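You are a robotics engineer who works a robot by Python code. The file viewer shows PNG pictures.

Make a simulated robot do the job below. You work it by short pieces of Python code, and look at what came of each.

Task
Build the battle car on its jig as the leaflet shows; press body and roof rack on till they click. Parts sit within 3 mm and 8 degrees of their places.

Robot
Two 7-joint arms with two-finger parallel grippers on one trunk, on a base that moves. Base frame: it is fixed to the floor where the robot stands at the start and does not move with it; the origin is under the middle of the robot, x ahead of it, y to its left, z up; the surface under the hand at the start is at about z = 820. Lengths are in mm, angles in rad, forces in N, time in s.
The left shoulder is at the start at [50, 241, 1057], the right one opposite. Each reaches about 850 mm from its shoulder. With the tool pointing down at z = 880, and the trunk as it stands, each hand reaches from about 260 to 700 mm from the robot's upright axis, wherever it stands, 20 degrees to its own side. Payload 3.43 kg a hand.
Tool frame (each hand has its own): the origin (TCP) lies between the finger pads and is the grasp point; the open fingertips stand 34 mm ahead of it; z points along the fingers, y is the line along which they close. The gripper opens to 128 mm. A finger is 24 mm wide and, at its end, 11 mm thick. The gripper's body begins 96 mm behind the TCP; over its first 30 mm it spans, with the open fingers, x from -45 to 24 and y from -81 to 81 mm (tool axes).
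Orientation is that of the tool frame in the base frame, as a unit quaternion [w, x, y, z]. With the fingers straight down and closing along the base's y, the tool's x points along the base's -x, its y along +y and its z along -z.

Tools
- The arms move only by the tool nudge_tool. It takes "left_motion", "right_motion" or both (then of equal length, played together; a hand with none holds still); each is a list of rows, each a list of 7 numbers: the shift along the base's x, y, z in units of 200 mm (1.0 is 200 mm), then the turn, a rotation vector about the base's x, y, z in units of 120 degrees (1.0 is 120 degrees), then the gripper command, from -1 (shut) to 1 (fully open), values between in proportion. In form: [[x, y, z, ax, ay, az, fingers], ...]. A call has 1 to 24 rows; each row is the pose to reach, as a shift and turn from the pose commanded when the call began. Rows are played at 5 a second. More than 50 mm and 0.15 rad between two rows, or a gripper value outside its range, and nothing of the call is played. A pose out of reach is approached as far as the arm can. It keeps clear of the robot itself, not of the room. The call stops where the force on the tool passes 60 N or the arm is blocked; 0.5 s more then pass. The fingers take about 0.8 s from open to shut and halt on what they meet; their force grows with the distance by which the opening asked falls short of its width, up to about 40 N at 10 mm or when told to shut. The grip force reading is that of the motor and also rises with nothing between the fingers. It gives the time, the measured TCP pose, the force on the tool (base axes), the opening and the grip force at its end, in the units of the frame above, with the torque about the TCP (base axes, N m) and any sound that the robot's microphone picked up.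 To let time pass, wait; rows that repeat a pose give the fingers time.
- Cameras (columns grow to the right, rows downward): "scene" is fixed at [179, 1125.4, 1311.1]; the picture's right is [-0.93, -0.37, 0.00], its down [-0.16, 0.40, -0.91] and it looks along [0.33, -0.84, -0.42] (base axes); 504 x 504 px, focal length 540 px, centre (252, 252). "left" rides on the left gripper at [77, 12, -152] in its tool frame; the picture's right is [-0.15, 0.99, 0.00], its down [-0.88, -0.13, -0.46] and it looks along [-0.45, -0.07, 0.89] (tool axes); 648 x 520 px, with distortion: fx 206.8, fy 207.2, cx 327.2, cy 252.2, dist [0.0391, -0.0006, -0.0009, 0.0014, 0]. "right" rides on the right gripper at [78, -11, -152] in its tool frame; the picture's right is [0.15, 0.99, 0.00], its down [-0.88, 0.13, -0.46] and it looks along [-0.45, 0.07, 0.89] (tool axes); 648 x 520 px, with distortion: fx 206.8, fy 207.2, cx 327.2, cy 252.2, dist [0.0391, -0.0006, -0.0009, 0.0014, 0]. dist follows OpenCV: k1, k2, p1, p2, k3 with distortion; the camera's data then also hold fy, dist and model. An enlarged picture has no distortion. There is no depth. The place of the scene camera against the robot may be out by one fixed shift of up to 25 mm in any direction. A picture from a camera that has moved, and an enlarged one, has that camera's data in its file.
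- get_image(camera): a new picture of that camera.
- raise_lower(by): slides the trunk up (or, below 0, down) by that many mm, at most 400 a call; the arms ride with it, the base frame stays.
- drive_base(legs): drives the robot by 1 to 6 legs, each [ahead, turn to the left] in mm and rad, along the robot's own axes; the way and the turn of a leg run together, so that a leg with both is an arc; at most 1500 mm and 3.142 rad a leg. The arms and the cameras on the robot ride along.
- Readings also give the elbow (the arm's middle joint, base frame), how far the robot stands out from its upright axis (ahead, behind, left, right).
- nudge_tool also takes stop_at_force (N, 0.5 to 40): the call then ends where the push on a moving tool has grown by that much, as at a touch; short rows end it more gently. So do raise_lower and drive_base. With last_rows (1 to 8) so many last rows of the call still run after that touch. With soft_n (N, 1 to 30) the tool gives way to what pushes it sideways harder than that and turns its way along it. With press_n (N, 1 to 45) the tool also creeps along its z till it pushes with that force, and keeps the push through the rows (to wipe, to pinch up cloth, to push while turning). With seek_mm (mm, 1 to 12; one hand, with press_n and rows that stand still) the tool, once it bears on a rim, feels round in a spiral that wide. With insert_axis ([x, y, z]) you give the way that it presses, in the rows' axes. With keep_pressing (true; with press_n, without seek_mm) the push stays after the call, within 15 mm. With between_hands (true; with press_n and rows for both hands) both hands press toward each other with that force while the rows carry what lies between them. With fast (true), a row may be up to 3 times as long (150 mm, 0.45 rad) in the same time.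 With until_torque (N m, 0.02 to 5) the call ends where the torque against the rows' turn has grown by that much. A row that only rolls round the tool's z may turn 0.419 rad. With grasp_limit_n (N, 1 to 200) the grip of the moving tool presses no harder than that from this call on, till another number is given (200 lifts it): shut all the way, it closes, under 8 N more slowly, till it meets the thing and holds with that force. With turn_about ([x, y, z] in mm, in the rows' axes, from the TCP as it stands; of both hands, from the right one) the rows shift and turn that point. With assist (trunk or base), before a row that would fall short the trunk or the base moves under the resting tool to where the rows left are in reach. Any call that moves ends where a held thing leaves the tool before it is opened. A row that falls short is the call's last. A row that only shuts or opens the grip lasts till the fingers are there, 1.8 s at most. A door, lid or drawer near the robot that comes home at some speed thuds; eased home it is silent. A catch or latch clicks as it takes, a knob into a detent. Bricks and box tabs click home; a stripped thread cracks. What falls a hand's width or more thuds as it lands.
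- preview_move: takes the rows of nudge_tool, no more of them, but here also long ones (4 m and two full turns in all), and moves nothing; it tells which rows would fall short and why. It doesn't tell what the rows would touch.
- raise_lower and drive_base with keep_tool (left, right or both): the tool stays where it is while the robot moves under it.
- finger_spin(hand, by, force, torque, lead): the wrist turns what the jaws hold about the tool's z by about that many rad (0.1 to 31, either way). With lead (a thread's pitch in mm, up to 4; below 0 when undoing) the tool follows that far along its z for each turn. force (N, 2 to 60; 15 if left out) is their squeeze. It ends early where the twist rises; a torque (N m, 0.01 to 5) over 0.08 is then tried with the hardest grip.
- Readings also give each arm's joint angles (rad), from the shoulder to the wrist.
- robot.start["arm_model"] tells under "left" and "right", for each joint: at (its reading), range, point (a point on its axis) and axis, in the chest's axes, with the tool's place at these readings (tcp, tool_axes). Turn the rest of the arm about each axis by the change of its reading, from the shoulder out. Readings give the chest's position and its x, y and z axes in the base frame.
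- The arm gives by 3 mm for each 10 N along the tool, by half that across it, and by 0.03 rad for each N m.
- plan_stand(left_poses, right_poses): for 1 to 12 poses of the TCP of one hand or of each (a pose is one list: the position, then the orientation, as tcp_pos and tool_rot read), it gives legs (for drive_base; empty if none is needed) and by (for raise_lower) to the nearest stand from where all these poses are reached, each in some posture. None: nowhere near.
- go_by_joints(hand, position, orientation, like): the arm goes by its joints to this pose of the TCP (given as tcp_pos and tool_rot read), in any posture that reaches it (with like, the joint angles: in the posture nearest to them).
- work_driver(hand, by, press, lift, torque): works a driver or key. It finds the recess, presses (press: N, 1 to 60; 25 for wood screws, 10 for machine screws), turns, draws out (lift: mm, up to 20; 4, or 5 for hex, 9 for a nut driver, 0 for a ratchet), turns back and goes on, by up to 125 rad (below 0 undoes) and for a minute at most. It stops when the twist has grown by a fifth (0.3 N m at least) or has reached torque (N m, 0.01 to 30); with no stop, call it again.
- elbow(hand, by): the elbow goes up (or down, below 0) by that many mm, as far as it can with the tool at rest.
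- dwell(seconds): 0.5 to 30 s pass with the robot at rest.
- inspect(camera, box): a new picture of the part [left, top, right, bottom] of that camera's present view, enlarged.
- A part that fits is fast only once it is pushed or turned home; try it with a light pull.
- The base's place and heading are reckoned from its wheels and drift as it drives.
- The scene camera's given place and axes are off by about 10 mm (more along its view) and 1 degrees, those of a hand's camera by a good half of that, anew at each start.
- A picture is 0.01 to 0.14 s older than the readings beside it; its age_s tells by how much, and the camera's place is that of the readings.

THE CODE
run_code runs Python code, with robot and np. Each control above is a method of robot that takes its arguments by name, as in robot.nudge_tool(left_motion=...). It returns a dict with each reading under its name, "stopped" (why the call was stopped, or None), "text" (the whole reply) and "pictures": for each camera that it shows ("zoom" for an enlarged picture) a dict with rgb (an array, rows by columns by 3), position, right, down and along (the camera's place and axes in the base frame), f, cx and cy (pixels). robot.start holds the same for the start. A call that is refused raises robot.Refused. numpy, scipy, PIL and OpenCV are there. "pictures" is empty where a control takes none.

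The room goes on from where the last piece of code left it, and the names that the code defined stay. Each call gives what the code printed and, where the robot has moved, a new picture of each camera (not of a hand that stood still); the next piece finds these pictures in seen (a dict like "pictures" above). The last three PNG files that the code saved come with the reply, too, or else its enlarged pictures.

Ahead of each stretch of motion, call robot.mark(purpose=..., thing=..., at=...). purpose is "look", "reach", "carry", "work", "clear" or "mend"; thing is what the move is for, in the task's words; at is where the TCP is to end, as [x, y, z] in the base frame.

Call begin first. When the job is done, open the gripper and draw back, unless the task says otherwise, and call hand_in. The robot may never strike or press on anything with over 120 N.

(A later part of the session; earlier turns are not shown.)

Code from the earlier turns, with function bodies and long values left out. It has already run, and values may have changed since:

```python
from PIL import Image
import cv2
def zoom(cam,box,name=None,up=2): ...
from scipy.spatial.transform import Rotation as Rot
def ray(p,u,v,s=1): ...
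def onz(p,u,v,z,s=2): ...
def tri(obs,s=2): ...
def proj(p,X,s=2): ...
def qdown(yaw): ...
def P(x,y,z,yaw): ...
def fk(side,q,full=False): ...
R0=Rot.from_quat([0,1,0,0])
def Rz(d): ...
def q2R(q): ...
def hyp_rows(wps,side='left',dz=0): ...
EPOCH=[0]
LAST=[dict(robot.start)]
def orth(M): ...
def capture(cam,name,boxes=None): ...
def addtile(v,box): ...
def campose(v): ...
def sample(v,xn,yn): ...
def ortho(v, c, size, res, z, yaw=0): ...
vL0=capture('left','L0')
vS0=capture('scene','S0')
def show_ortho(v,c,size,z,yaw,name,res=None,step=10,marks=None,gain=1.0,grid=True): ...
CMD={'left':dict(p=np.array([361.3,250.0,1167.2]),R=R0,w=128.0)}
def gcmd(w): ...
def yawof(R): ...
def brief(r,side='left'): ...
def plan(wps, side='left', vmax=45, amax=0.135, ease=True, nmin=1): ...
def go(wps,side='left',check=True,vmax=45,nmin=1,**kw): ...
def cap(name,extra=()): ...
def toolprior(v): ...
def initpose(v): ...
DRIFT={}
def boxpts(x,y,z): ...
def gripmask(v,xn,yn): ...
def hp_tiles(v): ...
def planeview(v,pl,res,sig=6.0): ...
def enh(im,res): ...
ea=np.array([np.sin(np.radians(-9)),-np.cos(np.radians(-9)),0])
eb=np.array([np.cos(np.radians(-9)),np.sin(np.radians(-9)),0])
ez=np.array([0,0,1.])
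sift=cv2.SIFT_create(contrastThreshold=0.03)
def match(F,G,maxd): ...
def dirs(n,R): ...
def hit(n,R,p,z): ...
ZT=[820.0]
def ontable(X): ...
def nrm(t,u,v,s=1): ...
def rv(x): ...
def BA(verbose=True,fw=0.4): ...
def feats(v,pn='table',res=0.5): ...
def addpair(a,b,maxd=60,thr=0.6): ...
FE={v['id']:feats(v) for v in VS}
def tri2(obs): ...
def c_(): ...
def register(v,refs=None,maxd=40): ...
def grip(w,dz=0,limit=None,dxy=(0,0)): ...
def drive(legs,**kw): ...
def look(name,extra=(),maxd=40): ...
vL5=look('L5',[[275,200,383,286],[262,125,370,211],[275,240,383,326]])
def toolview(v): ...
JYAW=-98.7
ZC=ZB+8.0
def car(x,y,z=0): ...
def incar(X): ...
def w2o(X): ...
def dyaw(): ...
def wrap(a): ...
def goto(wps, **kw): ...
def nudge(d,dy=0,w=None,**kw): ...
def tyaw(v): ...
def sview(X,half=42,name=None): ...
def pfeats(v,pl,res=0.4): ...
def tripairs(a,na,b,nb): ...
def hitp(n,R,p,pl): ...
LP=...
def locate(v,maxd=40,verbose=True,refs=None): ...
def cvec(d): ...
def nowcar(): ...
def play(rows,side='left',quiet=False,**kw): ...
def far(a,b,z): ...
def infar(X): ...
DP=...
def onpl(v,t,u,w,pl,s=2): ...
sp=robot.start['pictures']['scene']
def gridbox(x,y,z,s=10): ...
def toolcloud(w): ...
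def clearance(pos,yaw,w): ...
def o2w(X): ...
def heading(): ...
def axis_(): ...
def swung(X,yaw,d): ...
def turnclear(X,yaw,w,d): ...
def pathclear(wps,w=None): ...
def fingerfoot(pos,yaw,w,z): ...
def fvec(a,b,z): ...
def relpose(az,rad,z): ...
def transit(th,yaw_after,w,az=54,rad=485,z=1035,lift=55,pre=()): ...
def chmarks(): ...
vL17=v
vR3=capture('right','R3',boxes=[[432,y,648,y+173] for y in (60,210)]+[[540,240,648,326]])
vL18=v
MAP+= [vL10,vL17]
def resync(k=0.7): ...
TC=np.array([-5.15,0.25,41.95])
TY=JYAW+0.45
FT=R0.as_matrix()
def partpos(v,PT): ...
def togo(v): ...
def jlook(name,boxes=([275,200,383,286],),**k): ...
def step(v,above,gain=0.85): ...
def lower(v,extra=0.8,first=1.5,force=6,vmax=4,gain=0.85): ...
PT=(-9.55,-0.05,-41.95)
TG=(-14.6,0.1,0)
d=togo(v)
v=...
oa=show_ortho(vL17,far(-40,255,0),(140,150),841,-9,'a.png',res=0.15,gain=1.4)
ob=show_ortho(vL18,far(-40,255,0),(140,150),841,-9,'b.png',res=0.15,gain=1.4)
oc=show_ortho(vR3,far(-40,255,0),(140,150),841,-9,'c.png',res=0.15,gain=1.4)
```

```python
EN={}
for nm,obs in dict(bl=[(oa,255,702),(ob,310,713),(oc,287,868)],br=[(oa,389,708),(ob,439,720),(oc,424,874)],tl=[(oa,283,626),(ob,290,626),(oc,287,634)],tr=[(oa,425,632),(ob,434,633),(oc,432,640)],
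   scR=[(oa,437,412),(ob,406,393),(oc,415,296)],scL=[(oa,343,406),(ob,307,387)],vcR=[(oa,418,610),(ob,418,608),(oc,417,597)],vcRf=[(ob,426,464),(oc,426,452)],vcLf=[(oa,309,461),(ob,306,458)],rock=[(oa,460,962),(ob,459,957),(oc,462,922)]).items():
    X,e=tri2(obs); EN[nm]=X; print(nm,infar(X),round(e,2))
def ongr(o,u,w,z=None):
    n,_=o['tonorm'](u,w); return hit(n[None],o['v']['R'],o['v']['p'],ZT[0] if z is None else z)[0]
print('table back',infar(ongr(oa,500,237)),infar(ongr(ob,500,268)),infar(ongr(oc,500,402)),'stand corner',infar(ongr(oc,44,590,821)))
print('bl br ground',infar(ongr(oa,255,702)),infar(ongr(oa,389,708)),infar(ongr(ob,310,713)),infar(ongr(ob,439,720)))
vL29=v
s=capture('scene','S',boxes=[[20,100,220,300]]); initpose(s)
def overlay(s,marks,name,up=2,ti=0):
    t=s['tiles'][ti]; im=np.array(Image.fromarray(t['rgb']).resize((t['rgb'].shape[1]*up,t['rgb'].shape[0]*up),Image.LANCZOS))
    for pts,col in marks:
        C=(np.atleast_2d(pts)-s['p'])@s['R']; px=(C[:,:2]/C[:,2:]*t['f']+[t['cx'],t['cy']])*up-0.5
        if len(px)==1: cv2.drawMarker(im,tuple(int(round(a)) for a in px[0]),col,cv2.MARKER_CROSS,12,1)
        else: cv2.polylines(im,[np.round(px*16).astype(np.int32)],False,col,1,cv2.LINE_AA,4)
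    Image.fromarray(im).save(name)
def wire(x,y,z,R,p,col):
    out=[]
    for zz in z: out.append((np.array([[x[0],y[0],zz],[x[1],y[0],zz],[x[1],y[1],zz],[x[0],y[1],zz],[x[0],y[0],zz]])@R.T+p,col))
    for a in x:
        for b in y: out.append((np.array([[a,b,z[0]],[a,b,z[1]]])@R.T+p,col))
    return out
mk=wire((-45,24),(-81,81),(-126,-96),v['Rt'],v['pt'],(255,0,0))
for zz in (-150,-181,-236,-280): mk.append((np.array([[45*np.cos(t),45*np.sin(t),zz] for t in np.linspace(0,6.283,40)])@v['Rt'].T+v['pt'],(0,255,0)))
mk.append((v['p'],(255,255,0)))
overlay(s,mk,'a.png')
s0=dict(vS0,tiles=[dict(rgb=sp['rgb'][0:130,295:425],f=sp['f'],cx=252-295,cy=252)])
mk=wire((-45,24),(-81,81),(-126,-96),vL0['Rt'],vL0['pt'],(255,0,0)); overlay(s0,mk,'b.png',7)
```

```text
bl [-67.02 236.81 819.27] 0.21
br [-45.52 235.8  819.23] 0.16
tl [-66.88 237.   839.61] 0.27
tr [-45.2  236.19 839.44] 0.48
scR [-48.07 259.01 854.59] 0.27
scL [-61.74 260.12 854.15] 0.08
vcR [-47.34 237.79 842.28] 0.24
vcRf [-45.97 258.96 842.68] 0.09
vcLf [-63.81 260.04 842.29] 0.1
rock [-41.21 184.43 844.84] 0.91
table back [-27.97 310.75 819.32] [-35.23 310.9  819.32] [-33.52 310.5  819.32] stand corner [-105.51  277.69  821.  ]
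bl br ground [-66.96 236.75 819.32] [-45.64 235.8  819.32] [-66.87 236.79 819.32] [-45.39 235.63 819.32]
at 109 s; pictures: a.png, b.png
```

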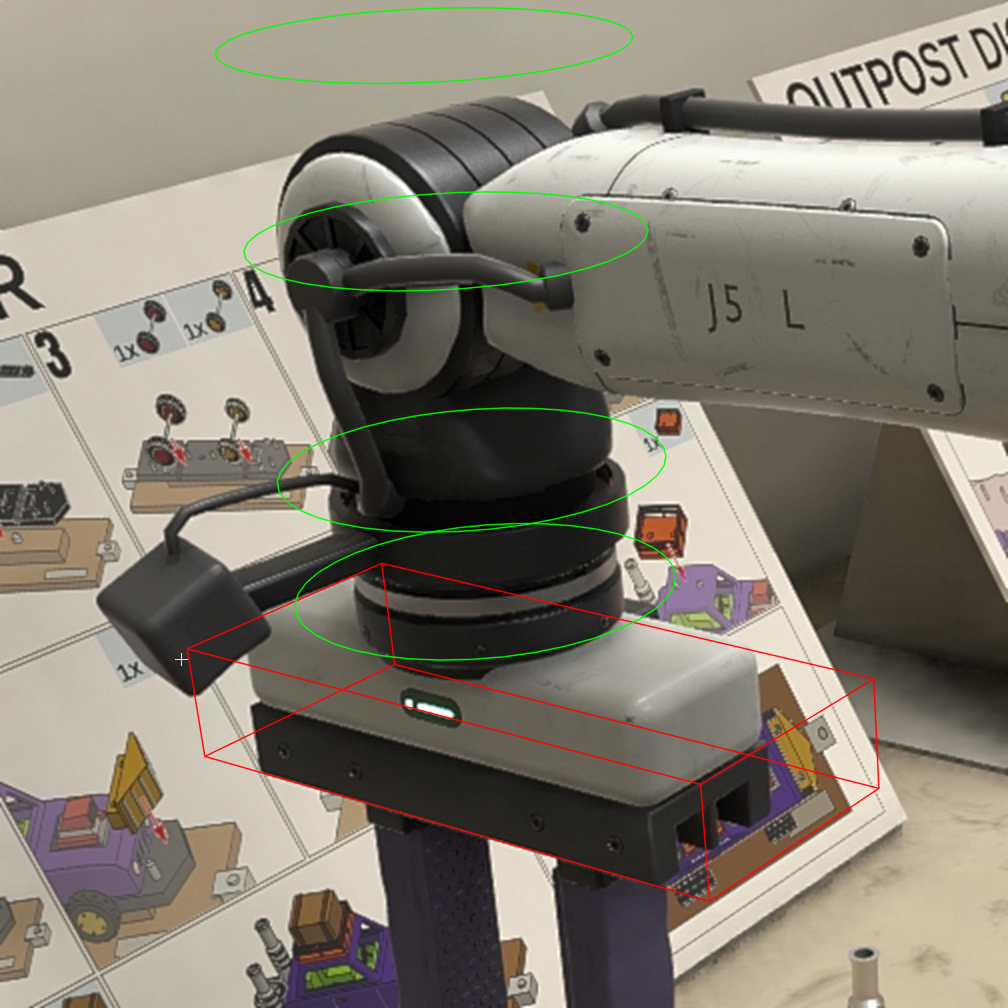

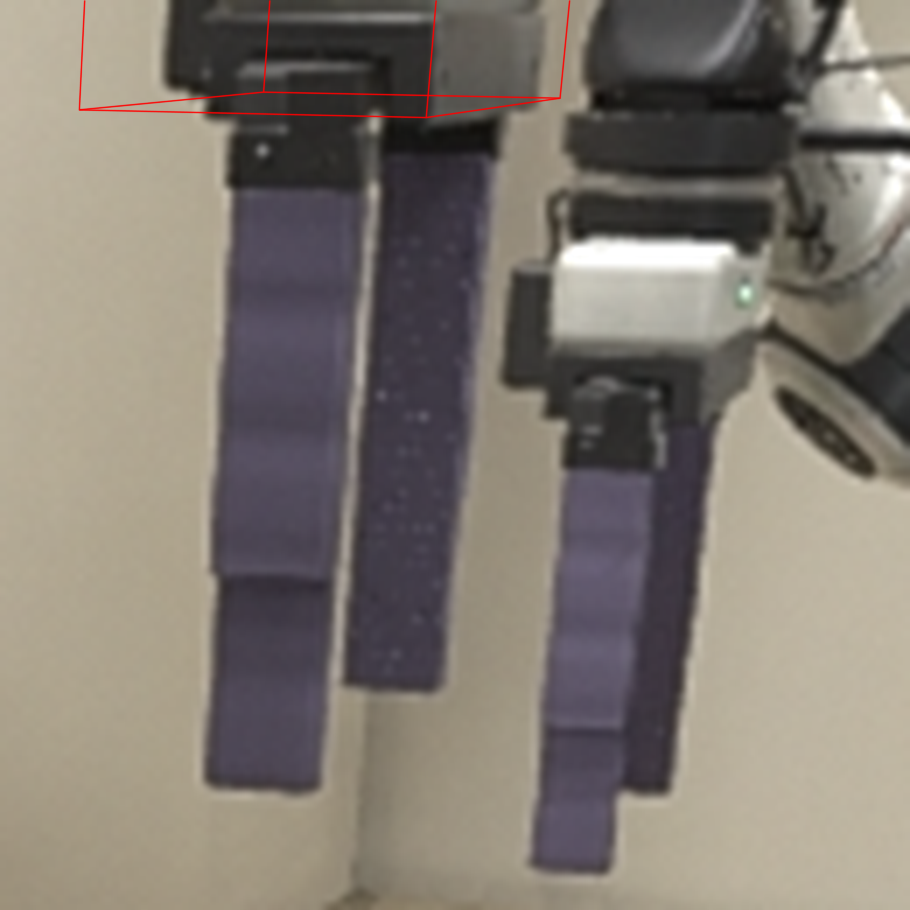

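```python
def planergb(v,pl,c,size,res):
    o,a,b,_=pl; n=(int(size[0]/res),int(size[1]/res)); A,B=np.meshgrid(c[0]+(np.arange(n[0])-(n[0]-1)/2)*res,c[1]-(np.arange(n[1])-(n[1]-1)/2)*res)
    C=(o+A[...,None]*a+B[...,None]*b-v['p'])@v['R']; return sample(v,C[...,0]/C[...,2],C[...,1]/C[...,2])[0]
Image.fromarray(planergb(vL5,LP,(160,95),(90,90),0.09)).save('a.png')
Image.fromarray(planergb(vS0,LP,(120,-85),(160,80),0.125)).save('b.png')
EY=-11.8; PHI=30
nose=Rz(EY).apply([1,0,0]); rgt=Rz(EY).apply([0,-1,0])
EC=(EN['bl']+EN['br'])/2+13*nose; EC[2]=ZT[0]; print(infar(EC))
RG=Rot.from_rotvec(np.radians(PHI)*nose)*Rz(EY-90)*R0; print('tool z',infar(RG.apply([0,0,1])+[400,-265,0]))
tip=EC-11*nose+11.5*ez-1.5*rgt; GE=tip-35.6*RG.apply([0,0,1]); print(infar(GE))
RPl=Rz(JYAW-EY)*RG; PE=car(39.7,0,0)+Rz(JYAW-EY).apply(GE-(EC-11*nose)); print(incar(PE))
def hyp(seq):
    rows=[];c=CMD['left'];h=heading()
    for th,X,R in seq:
        Xs,_=swung(X,0,h-th); Rs=Rz(h-th-dyaw())*R
        rows.append([float(a) for a in list((w2o(Xs)-c['p'])/200)+list((Rs*c['R'].inv()).as_rotvec(degrees=True)/120)+[0]])
    return robot.preview_move(left_motion=rows)['text']
A_=axis_(); carry=lambda th,az,rad,z:A_+Rz(th+az).apply([rad,0,0])+[0,0,z]
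for tp in (-92,-99):
  for tj in (-25,-15):
    print(tp,tj,hyp([(heading(),car(-5,0,110),Rz(TY)*R0),(tp,carry(tp,40,500,1040),Rz(-120)*R0),(tp,far(10,150,980),RG),(tp,GE+50*ez,RG),(tp,GE,RG),(tp,GE+50*ez,RG),(tp,far(10,120,980),RG),(tp,carry(tp,50,495,1010),Rz(tp-tj)*RPl),(tj,PE+60*ez,RPl),(tj,PE,RPl)]))
```

```text
[-55.64 249.29 819.32]
tool z [-0.5   0.02 -0.87]
[-39.89 237.51 861.65]
[ 39.7  -16.3   42.33]
-92 -25 every row is in reach
-92 -15 every row is in reach
-99 -25 every row is in reach
-99 -15 every row is in reach
at 109 s; pictures: scene, a.png, b.png
```

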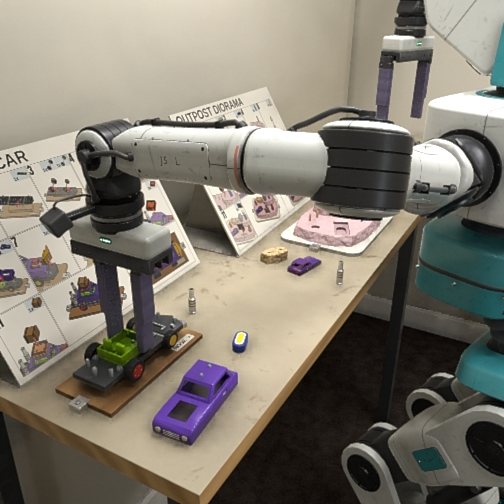

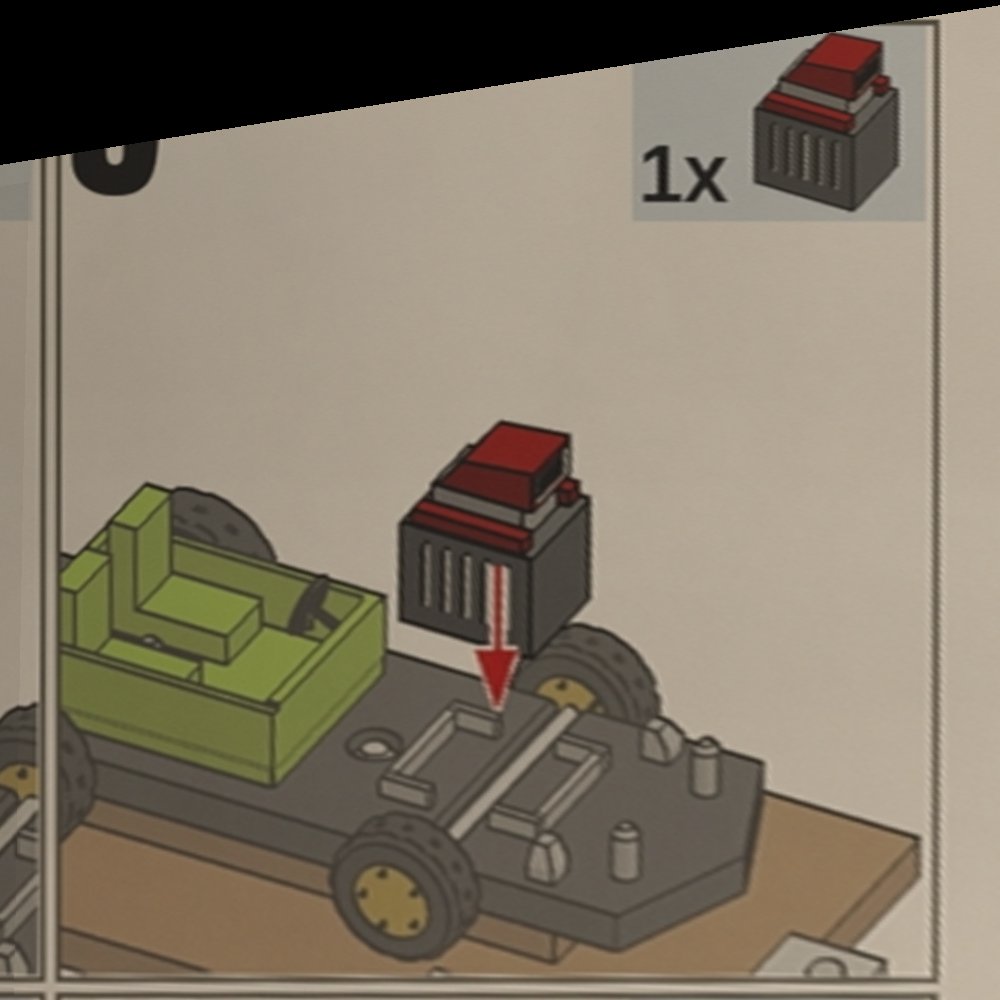

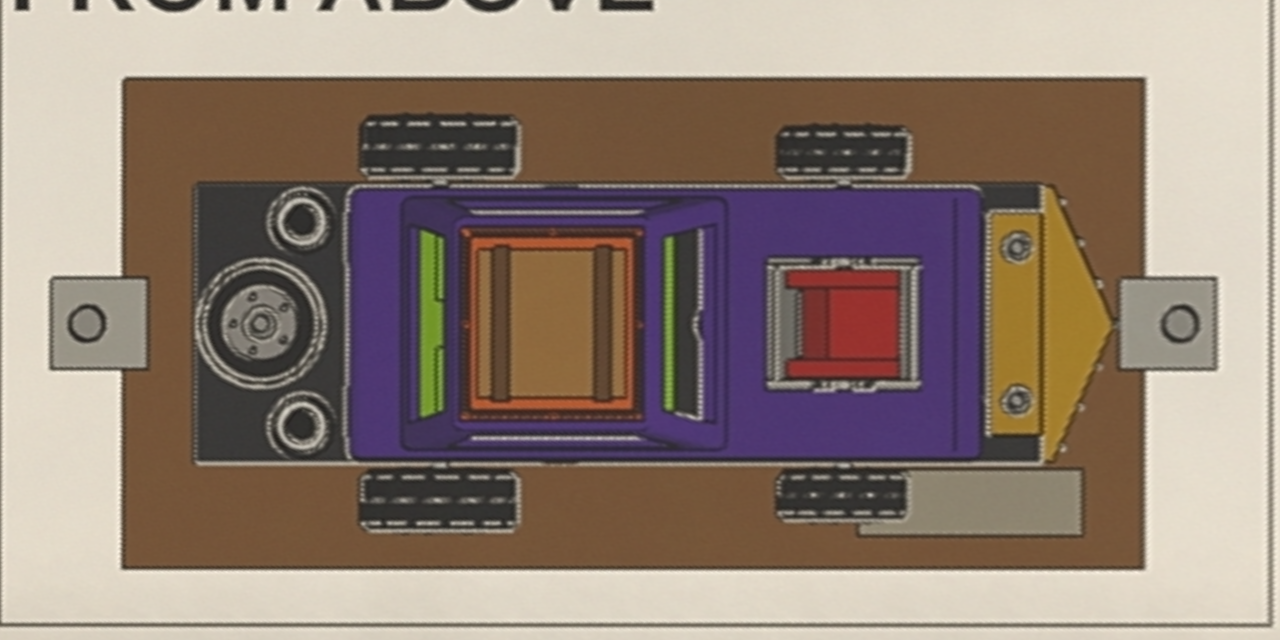

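```python
from scipy.spatial.transform import Slerp
def toolcloud(w):
    h=w/2; Y=max(66,h+17)
    return np.vstack([gridbox((-12,12),(s*h,s*(h+11)),(3,36)) for s in (1,-1)]+[gridbox((-12,12),(s*h,s*(h+17)),(-96,5)) for s in (1,-1)]+[gridbox((-25,25),(-Y,Y),(-142,-96)),gridbox((-46,0),(-35,35),(-150,-96)),gridbox((60,112),(-8,36),(-190,-140)),gridbox((-38,38),(-38,38),(-200,-142),19),gridbox((-48,48),(-48,48),(-270,-200),20)])
def leafdist(X):
    out=[]
    for pl,ar,br in ((DP,(-211,210),(-112,192)),(LP,(-210,210),(-134,167))):
        d=X-pl[0]; A=d@pl[1];B=d@pl[2];Nn=d@np.cross(pl[1],pl[2])
        out.append(np.sqrt((A-np.clip(A,*ar))**2+(B-np.clip(B,*br))**2+np.maximum(Nn,0)**2))
    return np.minimum(*out)
def clearR(pos,R,w):
    X=R.apply(toolcloud(w))+pos; return leafdist(X).min(),310.7-((X-[400,-265,0])@eb).max()
def clearance(pos,yaw,w): return min(clearR(pos,Rz(yaw)*R0,w))
def armclear():
    L=LAST[0]; E=o2w(L['left_elbow']); Wr=o2w(np.array(L['left_tcp_pos'])-236*q2R(L['left_tool_rot']).apply([0,0,1]))
    return 'elbow',infar(E),'axis dist forearm %.0f elbow %.0f'%(leafdist(np.linspace(E,Wr,30)).min(),leafdist(E[None])[0])
def cmdRw(): return Rot.from_matrix(DRIFT[EPOCH[0]][0])*CMD['left']['R']
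def gotoR(wps,vmax=45,amax=0.135,dry=False,minclear=8,**kw):
    c=CMD['left']; Di=Rot.from_matrix(DRIFT[EPOCH[0]][0]).inv()
    P_=np.array([c['p']]+[w2o(w[0]) for w in wps]); Rs=[c['R']]+[Di*w[1] for w in wps]; G_=[c['w']]+[w[2] for w in wps]
    L=[max(np.linalg.norm(P_[i+1]-P_[i])/vmax,(Rs[i+1]*Rs[i].inv()).magnitude()/amax,0.3) for i in range(len(wps))]
    S=np.concatenate([[0],np.cumsum(L)]); n=int(np.ceil(S[-1]+1)); wts=np.ones(n)
    if n>=3: wts[0]=wts[-1]=0.5
    s=np.minimum(np.cumsum(wts)/wts.sum()*S[-1],S[-1]); sl_=Slerp(S,Rot.concatenate(Rs)); rows=[];cl=[]
    for t in s:
        p=np.array([np.interp(t,S,P_[:,k]) for k in range(3)]); R=sl_([t])[0]; w=np.interp(t,S,G_)
        rows.append([float(a) for a in list((p-c['p'])/200)+list((R*c['R'].inv()).as_rotvec(degrees=True)/120)+[gcmd(w)]]); cl.append(clearR(o2w(p),Di.inv()*R,max(w,LAST[0]['left_gripper_width'])))
    t=robot.preview_move(left_motion=rows)['text']; print(n,'rows, clear (leaflet, wall)',np.min(cl,0),t)
    if dry: return rows
    assert 'every row is in reach' in t and np.min(cl)>minclear
    return play(rows,**kw)
robot.mark(purpose='clear',thing='green cabin',at=[float(a) for a in car(-5,0,100)])
r=grip(56); HELD=[]
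robot.mark(purpose='reach',thing='engine',at=[float(a) for a in GE])
r=transit(-98,-150,58,az=48,rad=495,z=1020,lift=55)
v=look('L30',[],40); print(infar(v['pt']),tyaw(v),axis_(),heading(),armclear()); resync()
sview(car(0,0,0),55,'b.png');
```

```text
t 109.5 stop: None | tcp [566.1, 598.3, 889.3] yaw -98.76 zax [-0.0046, -0.0039, -1.0] F [0.0, 1.0, 0.2] T [0.0, 0.0, -0.02] w 56.3 gf 0.1
   q [0.803, 1.991, -0.918, 1.644, 1.857, -1.487, -1.527] elbow [268.4, 639.1, 1144.7] base [53.5, 146.2, -0.458] chest [53.9, 152.7, 1058.2]
   * left_mean force : [0.01, 0.15, 1.3]
   * right_mean force : [-0.17, 0.1, -0.24]
   * left joints allow a turn about the tool's z of : [1.396, -5.061]
   cmd [563.41 597.39 889.4 ] yaw -98.75
clear 61.61171243897421 33.18877767458508
t 111.9 stop: None | tcp [513.6, 336.5, 1022.3] yaw -78.39 zax [-0.0063, -0.0077, -1.0] F [0.0, -0.3, 0.4] T [-0.02, -0.01, -0.04] w 56.3 gf 0.1
   q [0.07, 2.192, 0.239, 1.976, 2.267, -1.58, -0.447] elbow [322.1, 568.3, 1242.0] base [53.5, 146.2, -0.458] chest [54.1, 151.6, 1058.7]
   * left joints allow a turn about the tool's z of : [2.793, -3.665]
   cmd [ 513.66  336.13 1020.  ] yaw -78.25
t 115.4 stop: None | tcp [381.3, -221.2, 1023.1] yaw -149.15 zax [-0.003, 0.0033, -1.0] F [0.7, 0.2, -0.3] T [-0.04, 0.05, -0.01] w 56.3 gf 0.0
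   q [0.063, 2.196, 0.241, 1.974, 2.267, -1.578, -0.449] elbow [534.3, 34.2, 1240.7] base [55.4, 154.8, -1.694] chest [54.3, 151.5, 1058.7]
   cmd by odometry [ 380.01 -221.54 1020.  ] -149.0020657461772 heading -97.00206574617722
L30 n 259 0 med 0.19 corr [  0.18  -0.06 -22.48  -9.98  -5.15  -0.23] sd [0.29 0.87 0.15 0.19 0.1  0.08] 
   TOOL [ 371.27 -222.03 1022.83] yaw -149.99 zax [-0.0033, 0.0043, -1.0] drift yaw -0.80 world-odo [-9.2  -0.91 -0.23]
[ -37.95  -35.09 1022.83] -149.9923247641764 [ 50.34 155.11   0.  ] -97.80231340115687 ('elbow', array([-312.6 ,   80.75, 1240.7 ]), 'axis dist forearm 213 elbow 213')
at 115 s; pictures: scene, right, left, b.png
```

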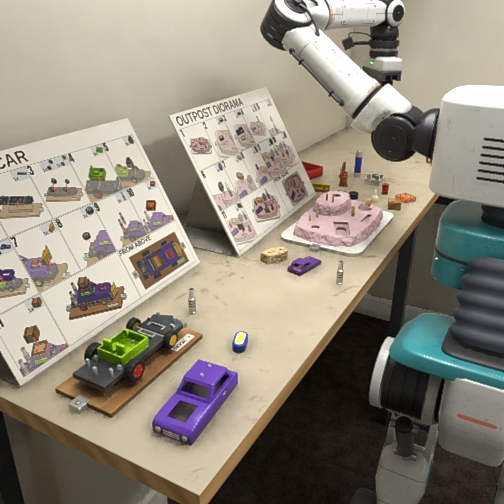

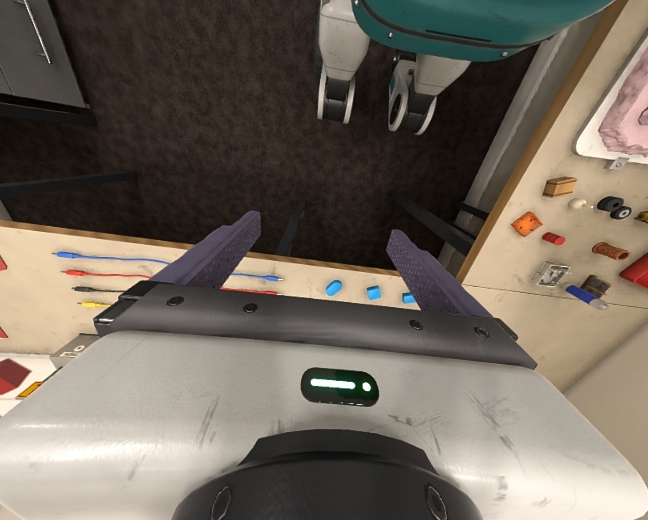

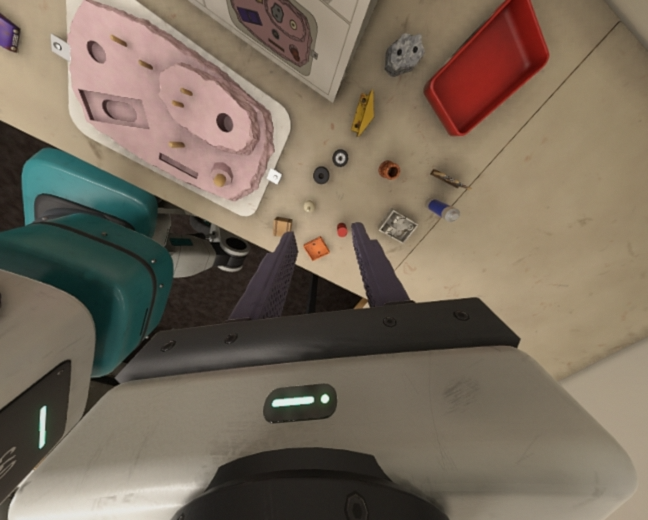

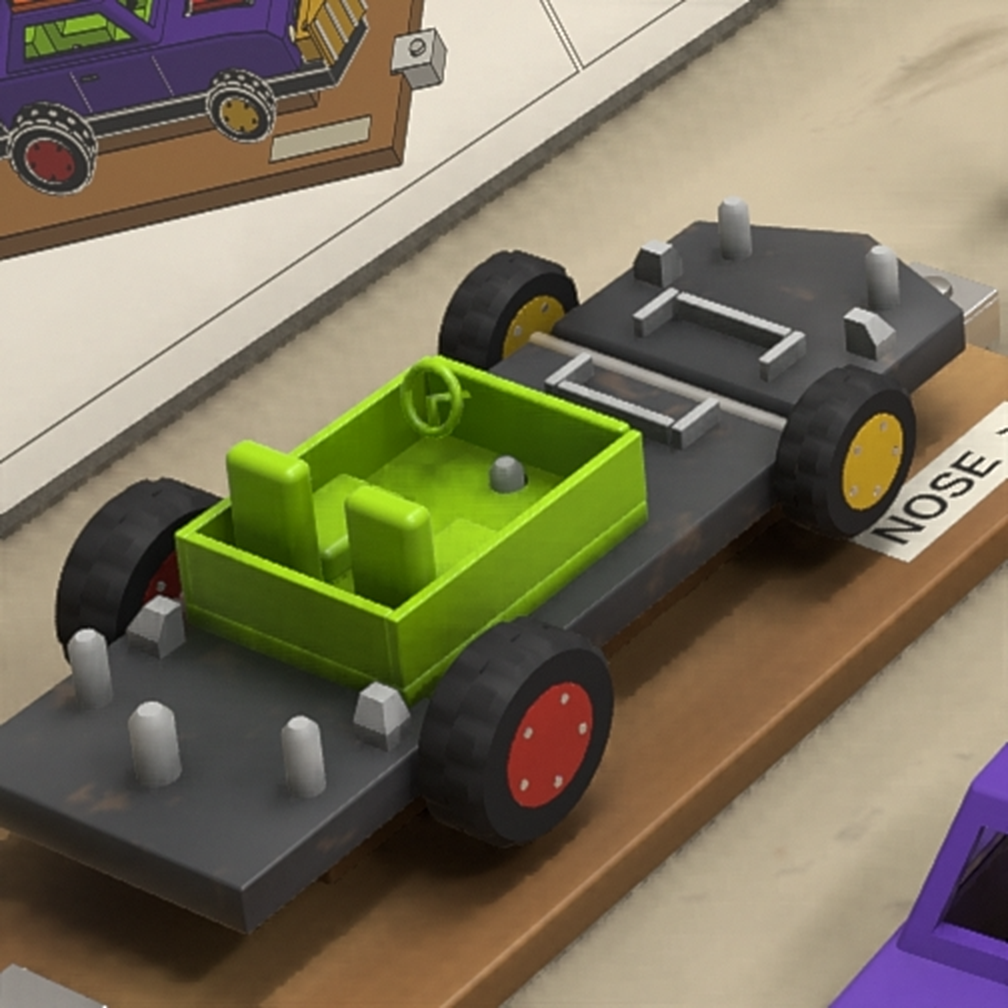

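```python
def ontable(X):
    d=X-np.array([450,180,820.]); a=d@ea; b=d@eb
    return (a>-555)&(a<600)&(b>-148)&(b<np.where(a<-20,135,80))|((a>345)&(a<700)&(b>-148)&(b<320))
def feats(v,pn='table',res=0.5):
    pl=(np.array([450,180,ZT[0]])+85*eb,ea,eb,(1400,490))
    im,m,xn,yn=planeview(v,pl,res)
    rgb,_=sample(v,xn[::2,::2],yn[::2,::2]); c=cv2.GaussianBlur(rgb.astype(np.float32),(0,0),1.5)+1
    rg=c[...,0]/c[...,1];gb=c[...,1]/c[...,2]
    cm=((rg>1.02)&(rg<1.28)&(gb>1.1)&(gb<1.45)&(c[...,1]>60)).astype(np.uint8)
    cm=cv2.morphologyEx(cm,cv2.MORPH_CLOSE,np.ones((5,5),np.uint8)); cm=cv2.resize(cm,m.shape[::-1],interpolation=cv2.INTER_NEAREST)
    edge=cv2.dilate((np.abs(im)>0.35).astype(np.uint8),np.ones((5,5),np.uint8))
    e=enh(im,res); m=cv2.erode((m&(cm>0)&(edge==0)).astype(np.uint8),np.ones((17,17),np.uint8))
    kp,de=sift.detectAndCompute(e,m)
    if len(kp)==0: return None
    pt=np.array([k.pt for k in kp],np.float32)-0.25
    n=np.stack([cv2.remap(a,pt[:,:1].copy(),pt[:,1:].copy(),cv2.INTER_LINEAR)[:,0] for a in (xn,yn)],1)
    return dict(pt=pt*res,de=de,n=n,sz=np.array([k.size for k in kp])*res,an=np.array([k.angle for k in kp]))
vL30=v; MAP.append(vL30)
for a in (vL17,vL30): FE[a['id']]=feats(a)
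r=gotoR([(far(0,185,950),RG,60)]); print(armclear())
v=look('L31',[[300,130,408,216]],8); print(infar(v['pt']))
```

```text
9 rows, clear (leaflet, wall) [64.09 61.07] every row is in reach
t 117.7 stop: None | tcp [589.1, -286.9, 951.0] yaw -101.27 zax [0.0944, 0.4941, -0.8643] F [0.0, -0.2, -0.5] T [0.03, 0.01, -0.02] w 59.3 gf 0.1
   q [-0.768, 2.353, 0.117, 0.941, 2.276, -1.838, -0.449] elbow [485.9, -119.7, 1201.4] base [55.4, 154.8, -1.694] chest [54.1, 151.6, 1058.4]
   * left joints allow a turn about the tool's z of : [2.618, -3.491]
   cmd [ 592.9  -290.07  950.  ] yaw -101.00
('elbow', array([-153.37,   54.79, 1201.4 ]), 'axis dist forearm 173 elbow 213')
L31 n 177 0 med 0.16 corr [ 0.08  0.82 -0.14  0.46 -0.71  0.06] sd [0.57 0.8  0.32 0.21 0.1  0.3 ] 
   TOOL [ 578.43 -290.96  951.12] yaw -102.02 zax [0.0999, 0.4918, -0.865] drift yaw -0.81 world-odo [-9.66 -4.51  0.06]
[ -2.28 180.3  951.12]
at 118 s; pictures: scene, left, 440_zoom.png, 441_zoom.png, 442_zoom.png
```

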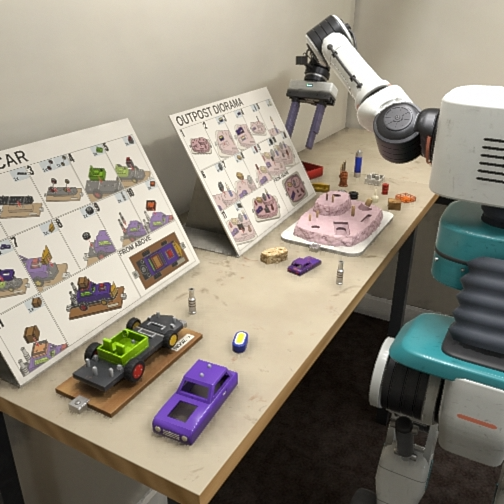

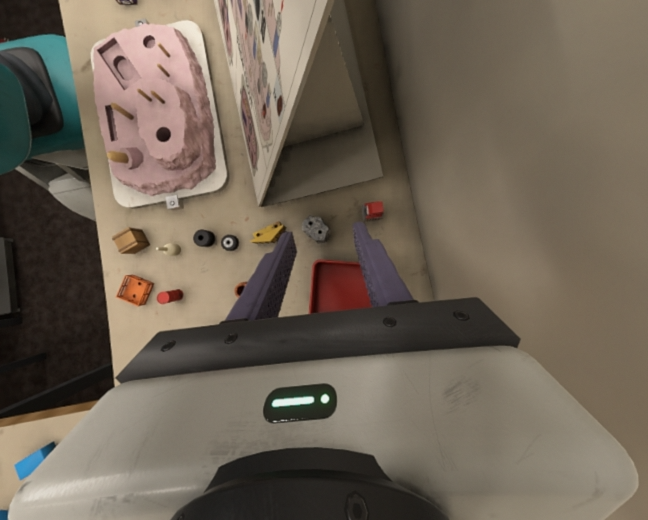

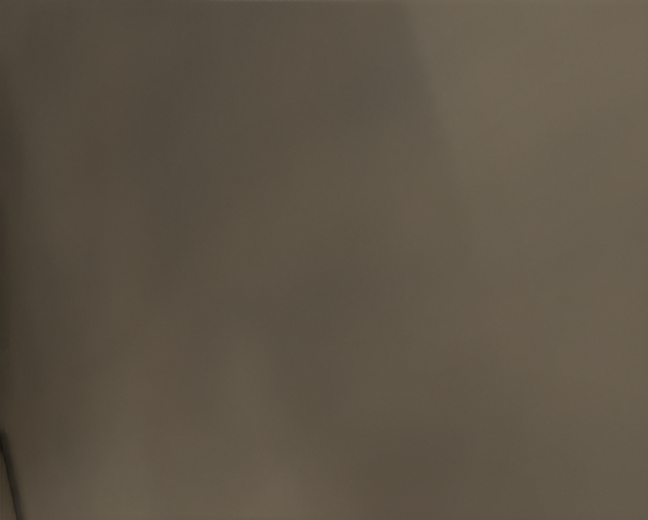

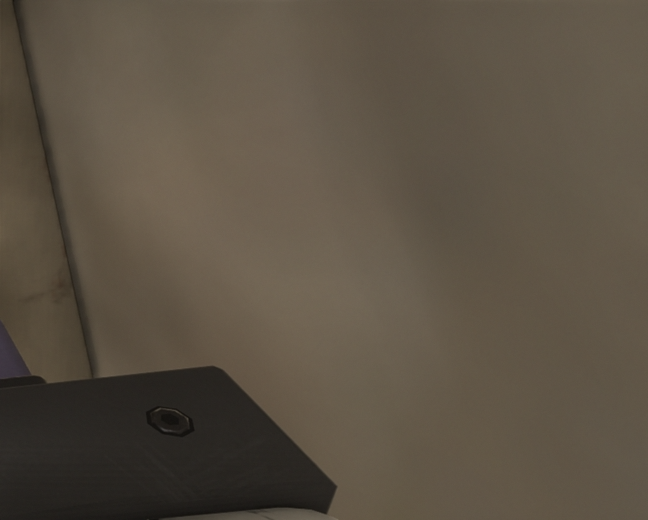

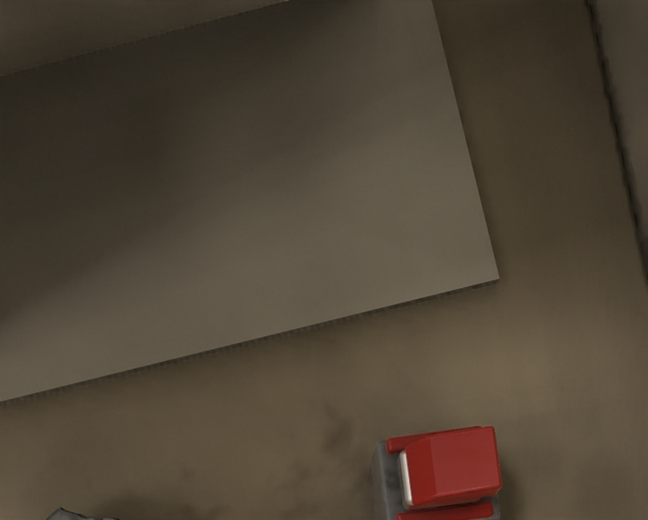

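```python
vL31=v; MAP.append(vL31); addtile(vL31,[320,170,428,256])
r=gotoR([(GE+38*ez,RG,60)],vmax=25); print(armclear())
v=look('L32',[[275,200,383,286]],8); print(infar(v['pt']),infar(GE),clearR(v['pt'],Rot.from_matrix(v['Rt']),60))
def tipfoot(v,dz):
    out=[];w=v['w']
    for s in (1,-1):
        Q=np.array([[12,s*w/2,35.6],[12,s*(w/2+11),35.6],[-12,s*(w/2+11),35.6],[-12,s*w/2,35.6],[12,s*w/2,35.6]]); out.append((Q@v['Rt'].T+v['pt']+dz*ez,(255,255,255)))
    return out
box=np.array([EC+a*13*nose+b*10.8*rgt+21*ez for a,b in ((1,1),(1,-1),(-1,-1),(-1,1),(1,1))])
o=show_ortho(v,far(-45,235,0),(120,130),840,-9,'a.png',res=0.13,marks=tipfoot(v,-29)+[(box,(0,255,0))],gain=1.5)
o=show_ortho(vL31,far(-45,235,0),(120,130),840,-9,'b.png',res=0.13,marks=tipfoot(v,-29)+[(box,(0,255,0))],gain=1.5)
```

```text
5 rows, clear (leaflet, wall) [29.33  8.56] every row is in reach
t 119.1 stop: None | tcp [647.4, -256.7, 899.8] yaw -101.16 zax [0.0914, 0.4948, -0.8642] F [-0.4, -0.2, 0.6] T [0.03, 0.02, 0.0] w 59.3 gf 0.0
   q [-0.787, 2.217, 0.07, 0.946, 2.187, -1.733, -0.525] elbow [515.7, -104.3, 1175.2] base [55.4, 154.8, -1.694] chest [54.1, 151.5, 1058.4]
   * left joints allow a turn about the tool's z of : [2.443, -3.665]
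   cmd [ 650.08 -257.37  899.65] yaw -100.99
('elbow', array([-172.25,   82.69, 1175.2 ]), 'axis dist forearm 110 elbow 175')
L32 n 104 0 med 0.13 corr [-0.09 -0.34 -1.65 -1.31  0.84 -0.19] sd [1.2  1.01 1.32 0.27 0.35 0.35] 
   TOOL [ 636.25 -260.41  900.19] yaw -102.00 zax [0.0987, 0.4923, -0.8648] drift yaw -0.90 world-odo [-10.54  -4.5   -0.19]
[-41.49 232.62 900.19] [-39.89 237.51 861.65] (np.float64(27.31775712866849), np.float64(12.923035553931754))
at 119 s; pictures: scene, left, a.png, b.png
```

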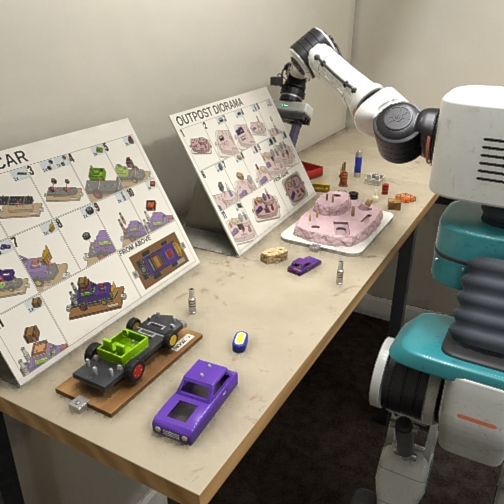

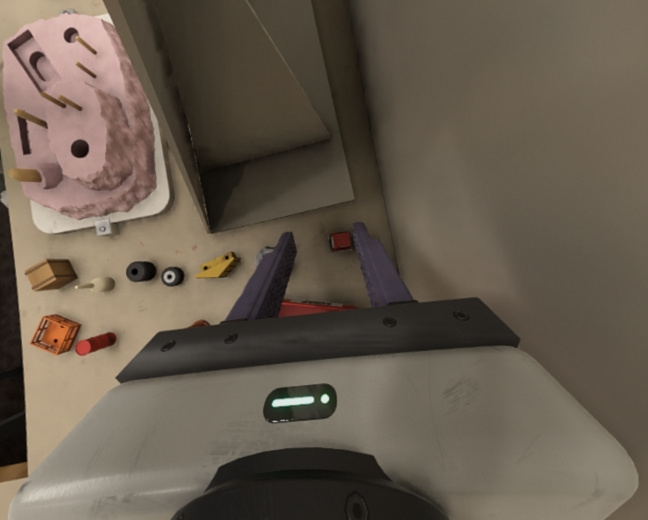

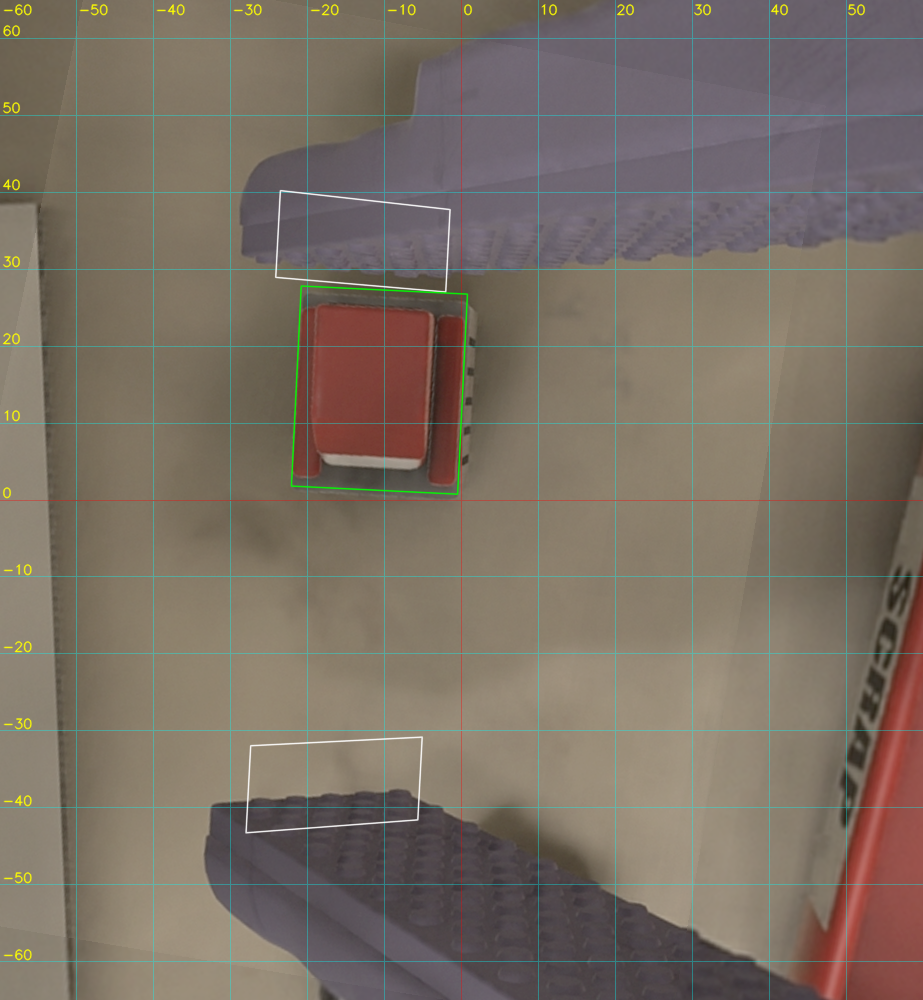

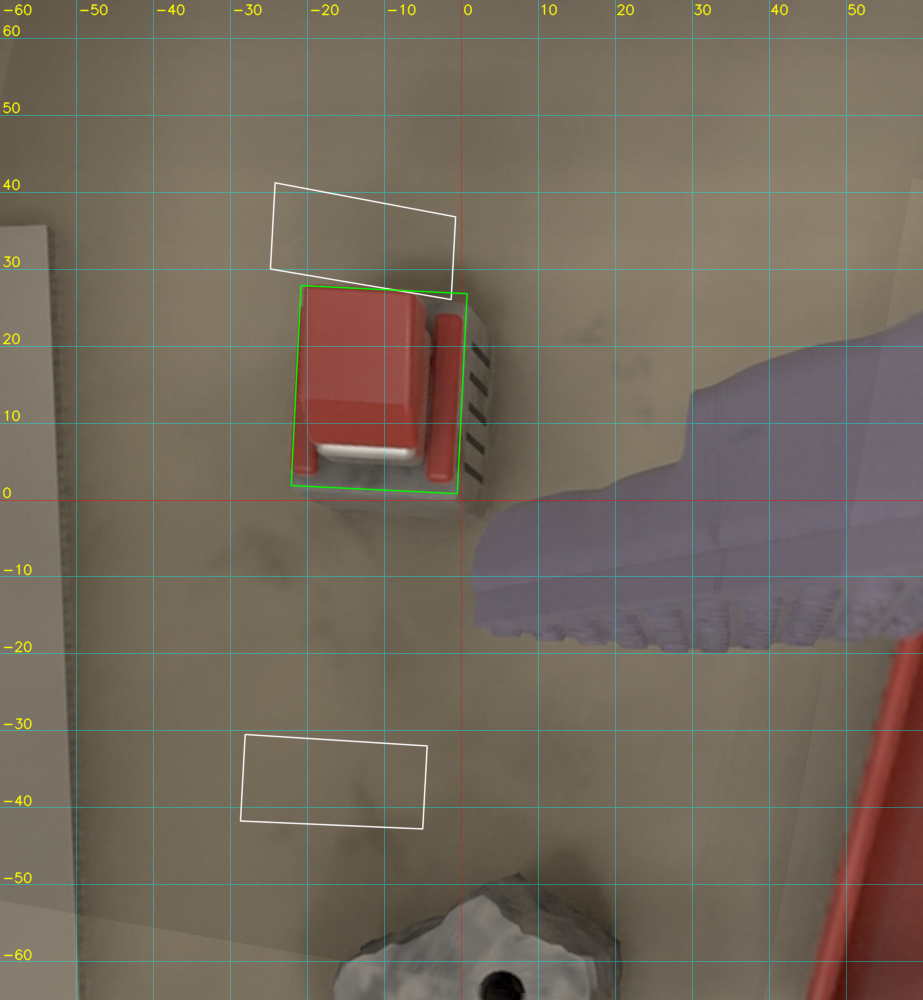

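```python
p=c_()
r=go([(p+fvec(1.5,3.5,-7),0,63),(p+fvec(1.5,3.5,-38),0,63)],vmax=5,check=False,stop_at_force=5)
v=look('L33',[[275,200,383,286]],8); print(infar(v['pt']),infar(GE),clearR(v['pt'],Rot.from_matrix(v['Rt']),60),armclear())
o=show_ortho(v,far(-45,235,0),(120,130),840,-9,'a.png',res=0.13,marks=tipfoot(v,0)+[(box,(0,255,0))],gain=1.5)
```

```text
t 121.2 stop: None | tcp [651.8, -261.4, 861.3] yaw -101.25 zax [0.0929, 0.4931, -0.865] F [0.0, -0.2, -0.1] T [0.01, -0.01, -0.01] w 62.3 gf 0.0
   q [-0.904, 2.218, 0.082, 0.909, 2.231, -1.656, -0.541] elbow [508.8, -119.0, 1158.3] base [55.4, 154.8, -1.694] chest [54.1, 151.5, 1058.5]
   * left joints allow a turn about the tool's z of : [2.443, -3.665]
   cmd [ 653.33 -259.35  861.65] yaw -100.99
L33 n 119 0 med 0.18 corr [0.27 0.41 1.87 0.54 1.18 0.15] sd [1.2  1.   1.39 0.29 0.35 0.35] 
   TOOL [ 640.89 -264.46  861.86] yaw -102.03 zax [0.0986, 0.4908, -0.8657] drift yaw -0.80 world-odo [-10.09  -3.39   0.15]
[-38.22 237.84 861.86] [-39.89 237.51 861.65] (np.float64(30.829576638495922), np.float64(7.699552906232043)) ('elbow', array([-158.54,   76.84, 1158.3 ]), 'axis dist forearm 103 elbow 172')
at 121 s; pictures: scene, left, a.png
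```

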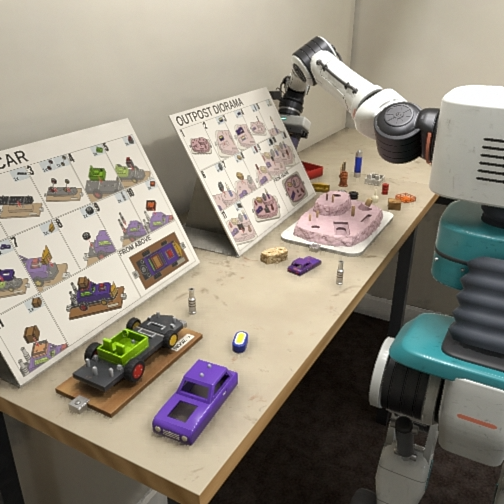

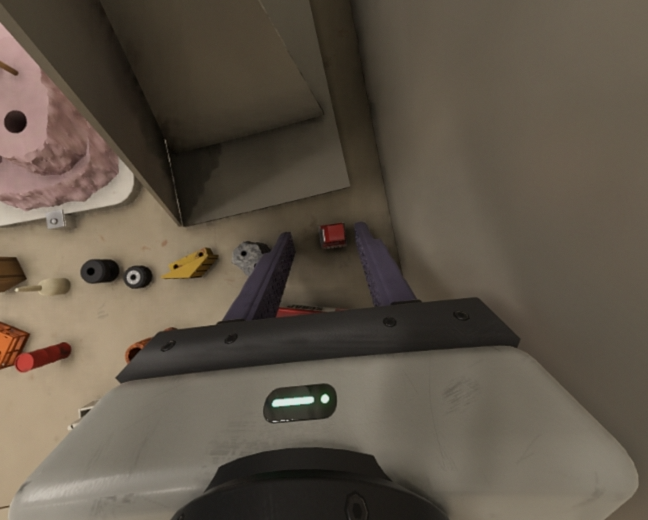

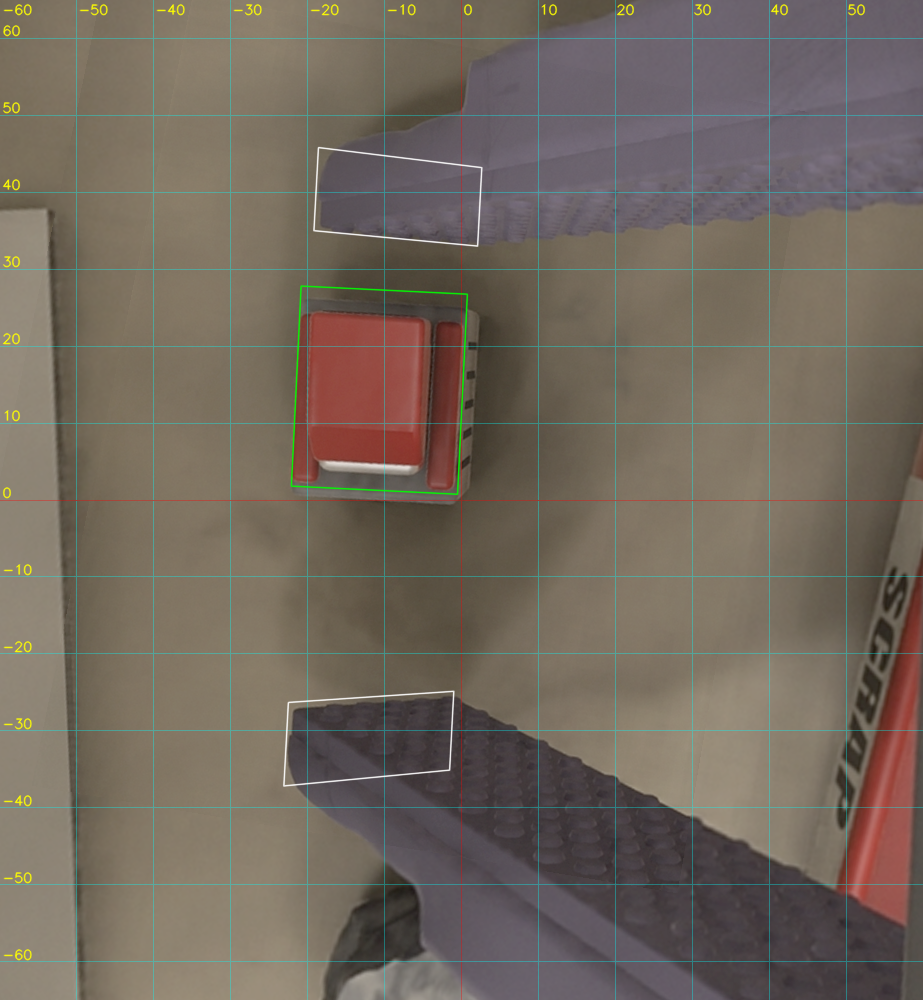

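```python
r=play([[0,0,0,0,0,0,gcmd(w)] for w in (48,38,29,0)],grasp_limit_n=20)
v=look('L34',[[275,200,383,286]],8); print(infar(v['pt']))
o=show_ortho(v,far(-55,238,0),(70,70),840,-9,'a.png',res=0.08,marks=tipfoot(v,0),gain=1.6)
```

```text
t 123.4 stop: None | tcp [652.6, -260.9, 862.2] yaw -100.92 zax [0.0902, 0.4948, -0.8643] F [0.1, 0.5, 0.4] T [0.02, 0.03, -0.03] w 25.2 gf 18.9
   q [-0.908, 2.217, 0.084, 0.904, 2.232, -1.658, -0.539] elbow [511.0, -117.3, 1156.6] base [55.4, 154.8, -1.694] chest [54.1, 151.5, 1058.5]
   * left_mean force : [0.07, 0.12, 0.09]
   * right_mean force : [0.02, -0.1, 0.13]
   * left joints allow a turn about the tool's z of : [2.443, -3.665]
   cmd [ 653.33 -259.35  861.65] yaw -100.99
L34 n 135 0 med 0.14 corr [-0.02  0.14  0.19 -0.24 -0.7  -0.05] sd [1.14 0.94 1.07 0.24 0.27 0.32] 
   TOOL [ 641.91 -264.16  862.07] yaw -101.72 zax [0.0969, 0.492, -0.8652] drift yaw -0.78 world-odo [-10.32  -4.11  -0.05]
[-38.67 238.8  862.07]
at 123 s; pictures: scene, left, a.png
```

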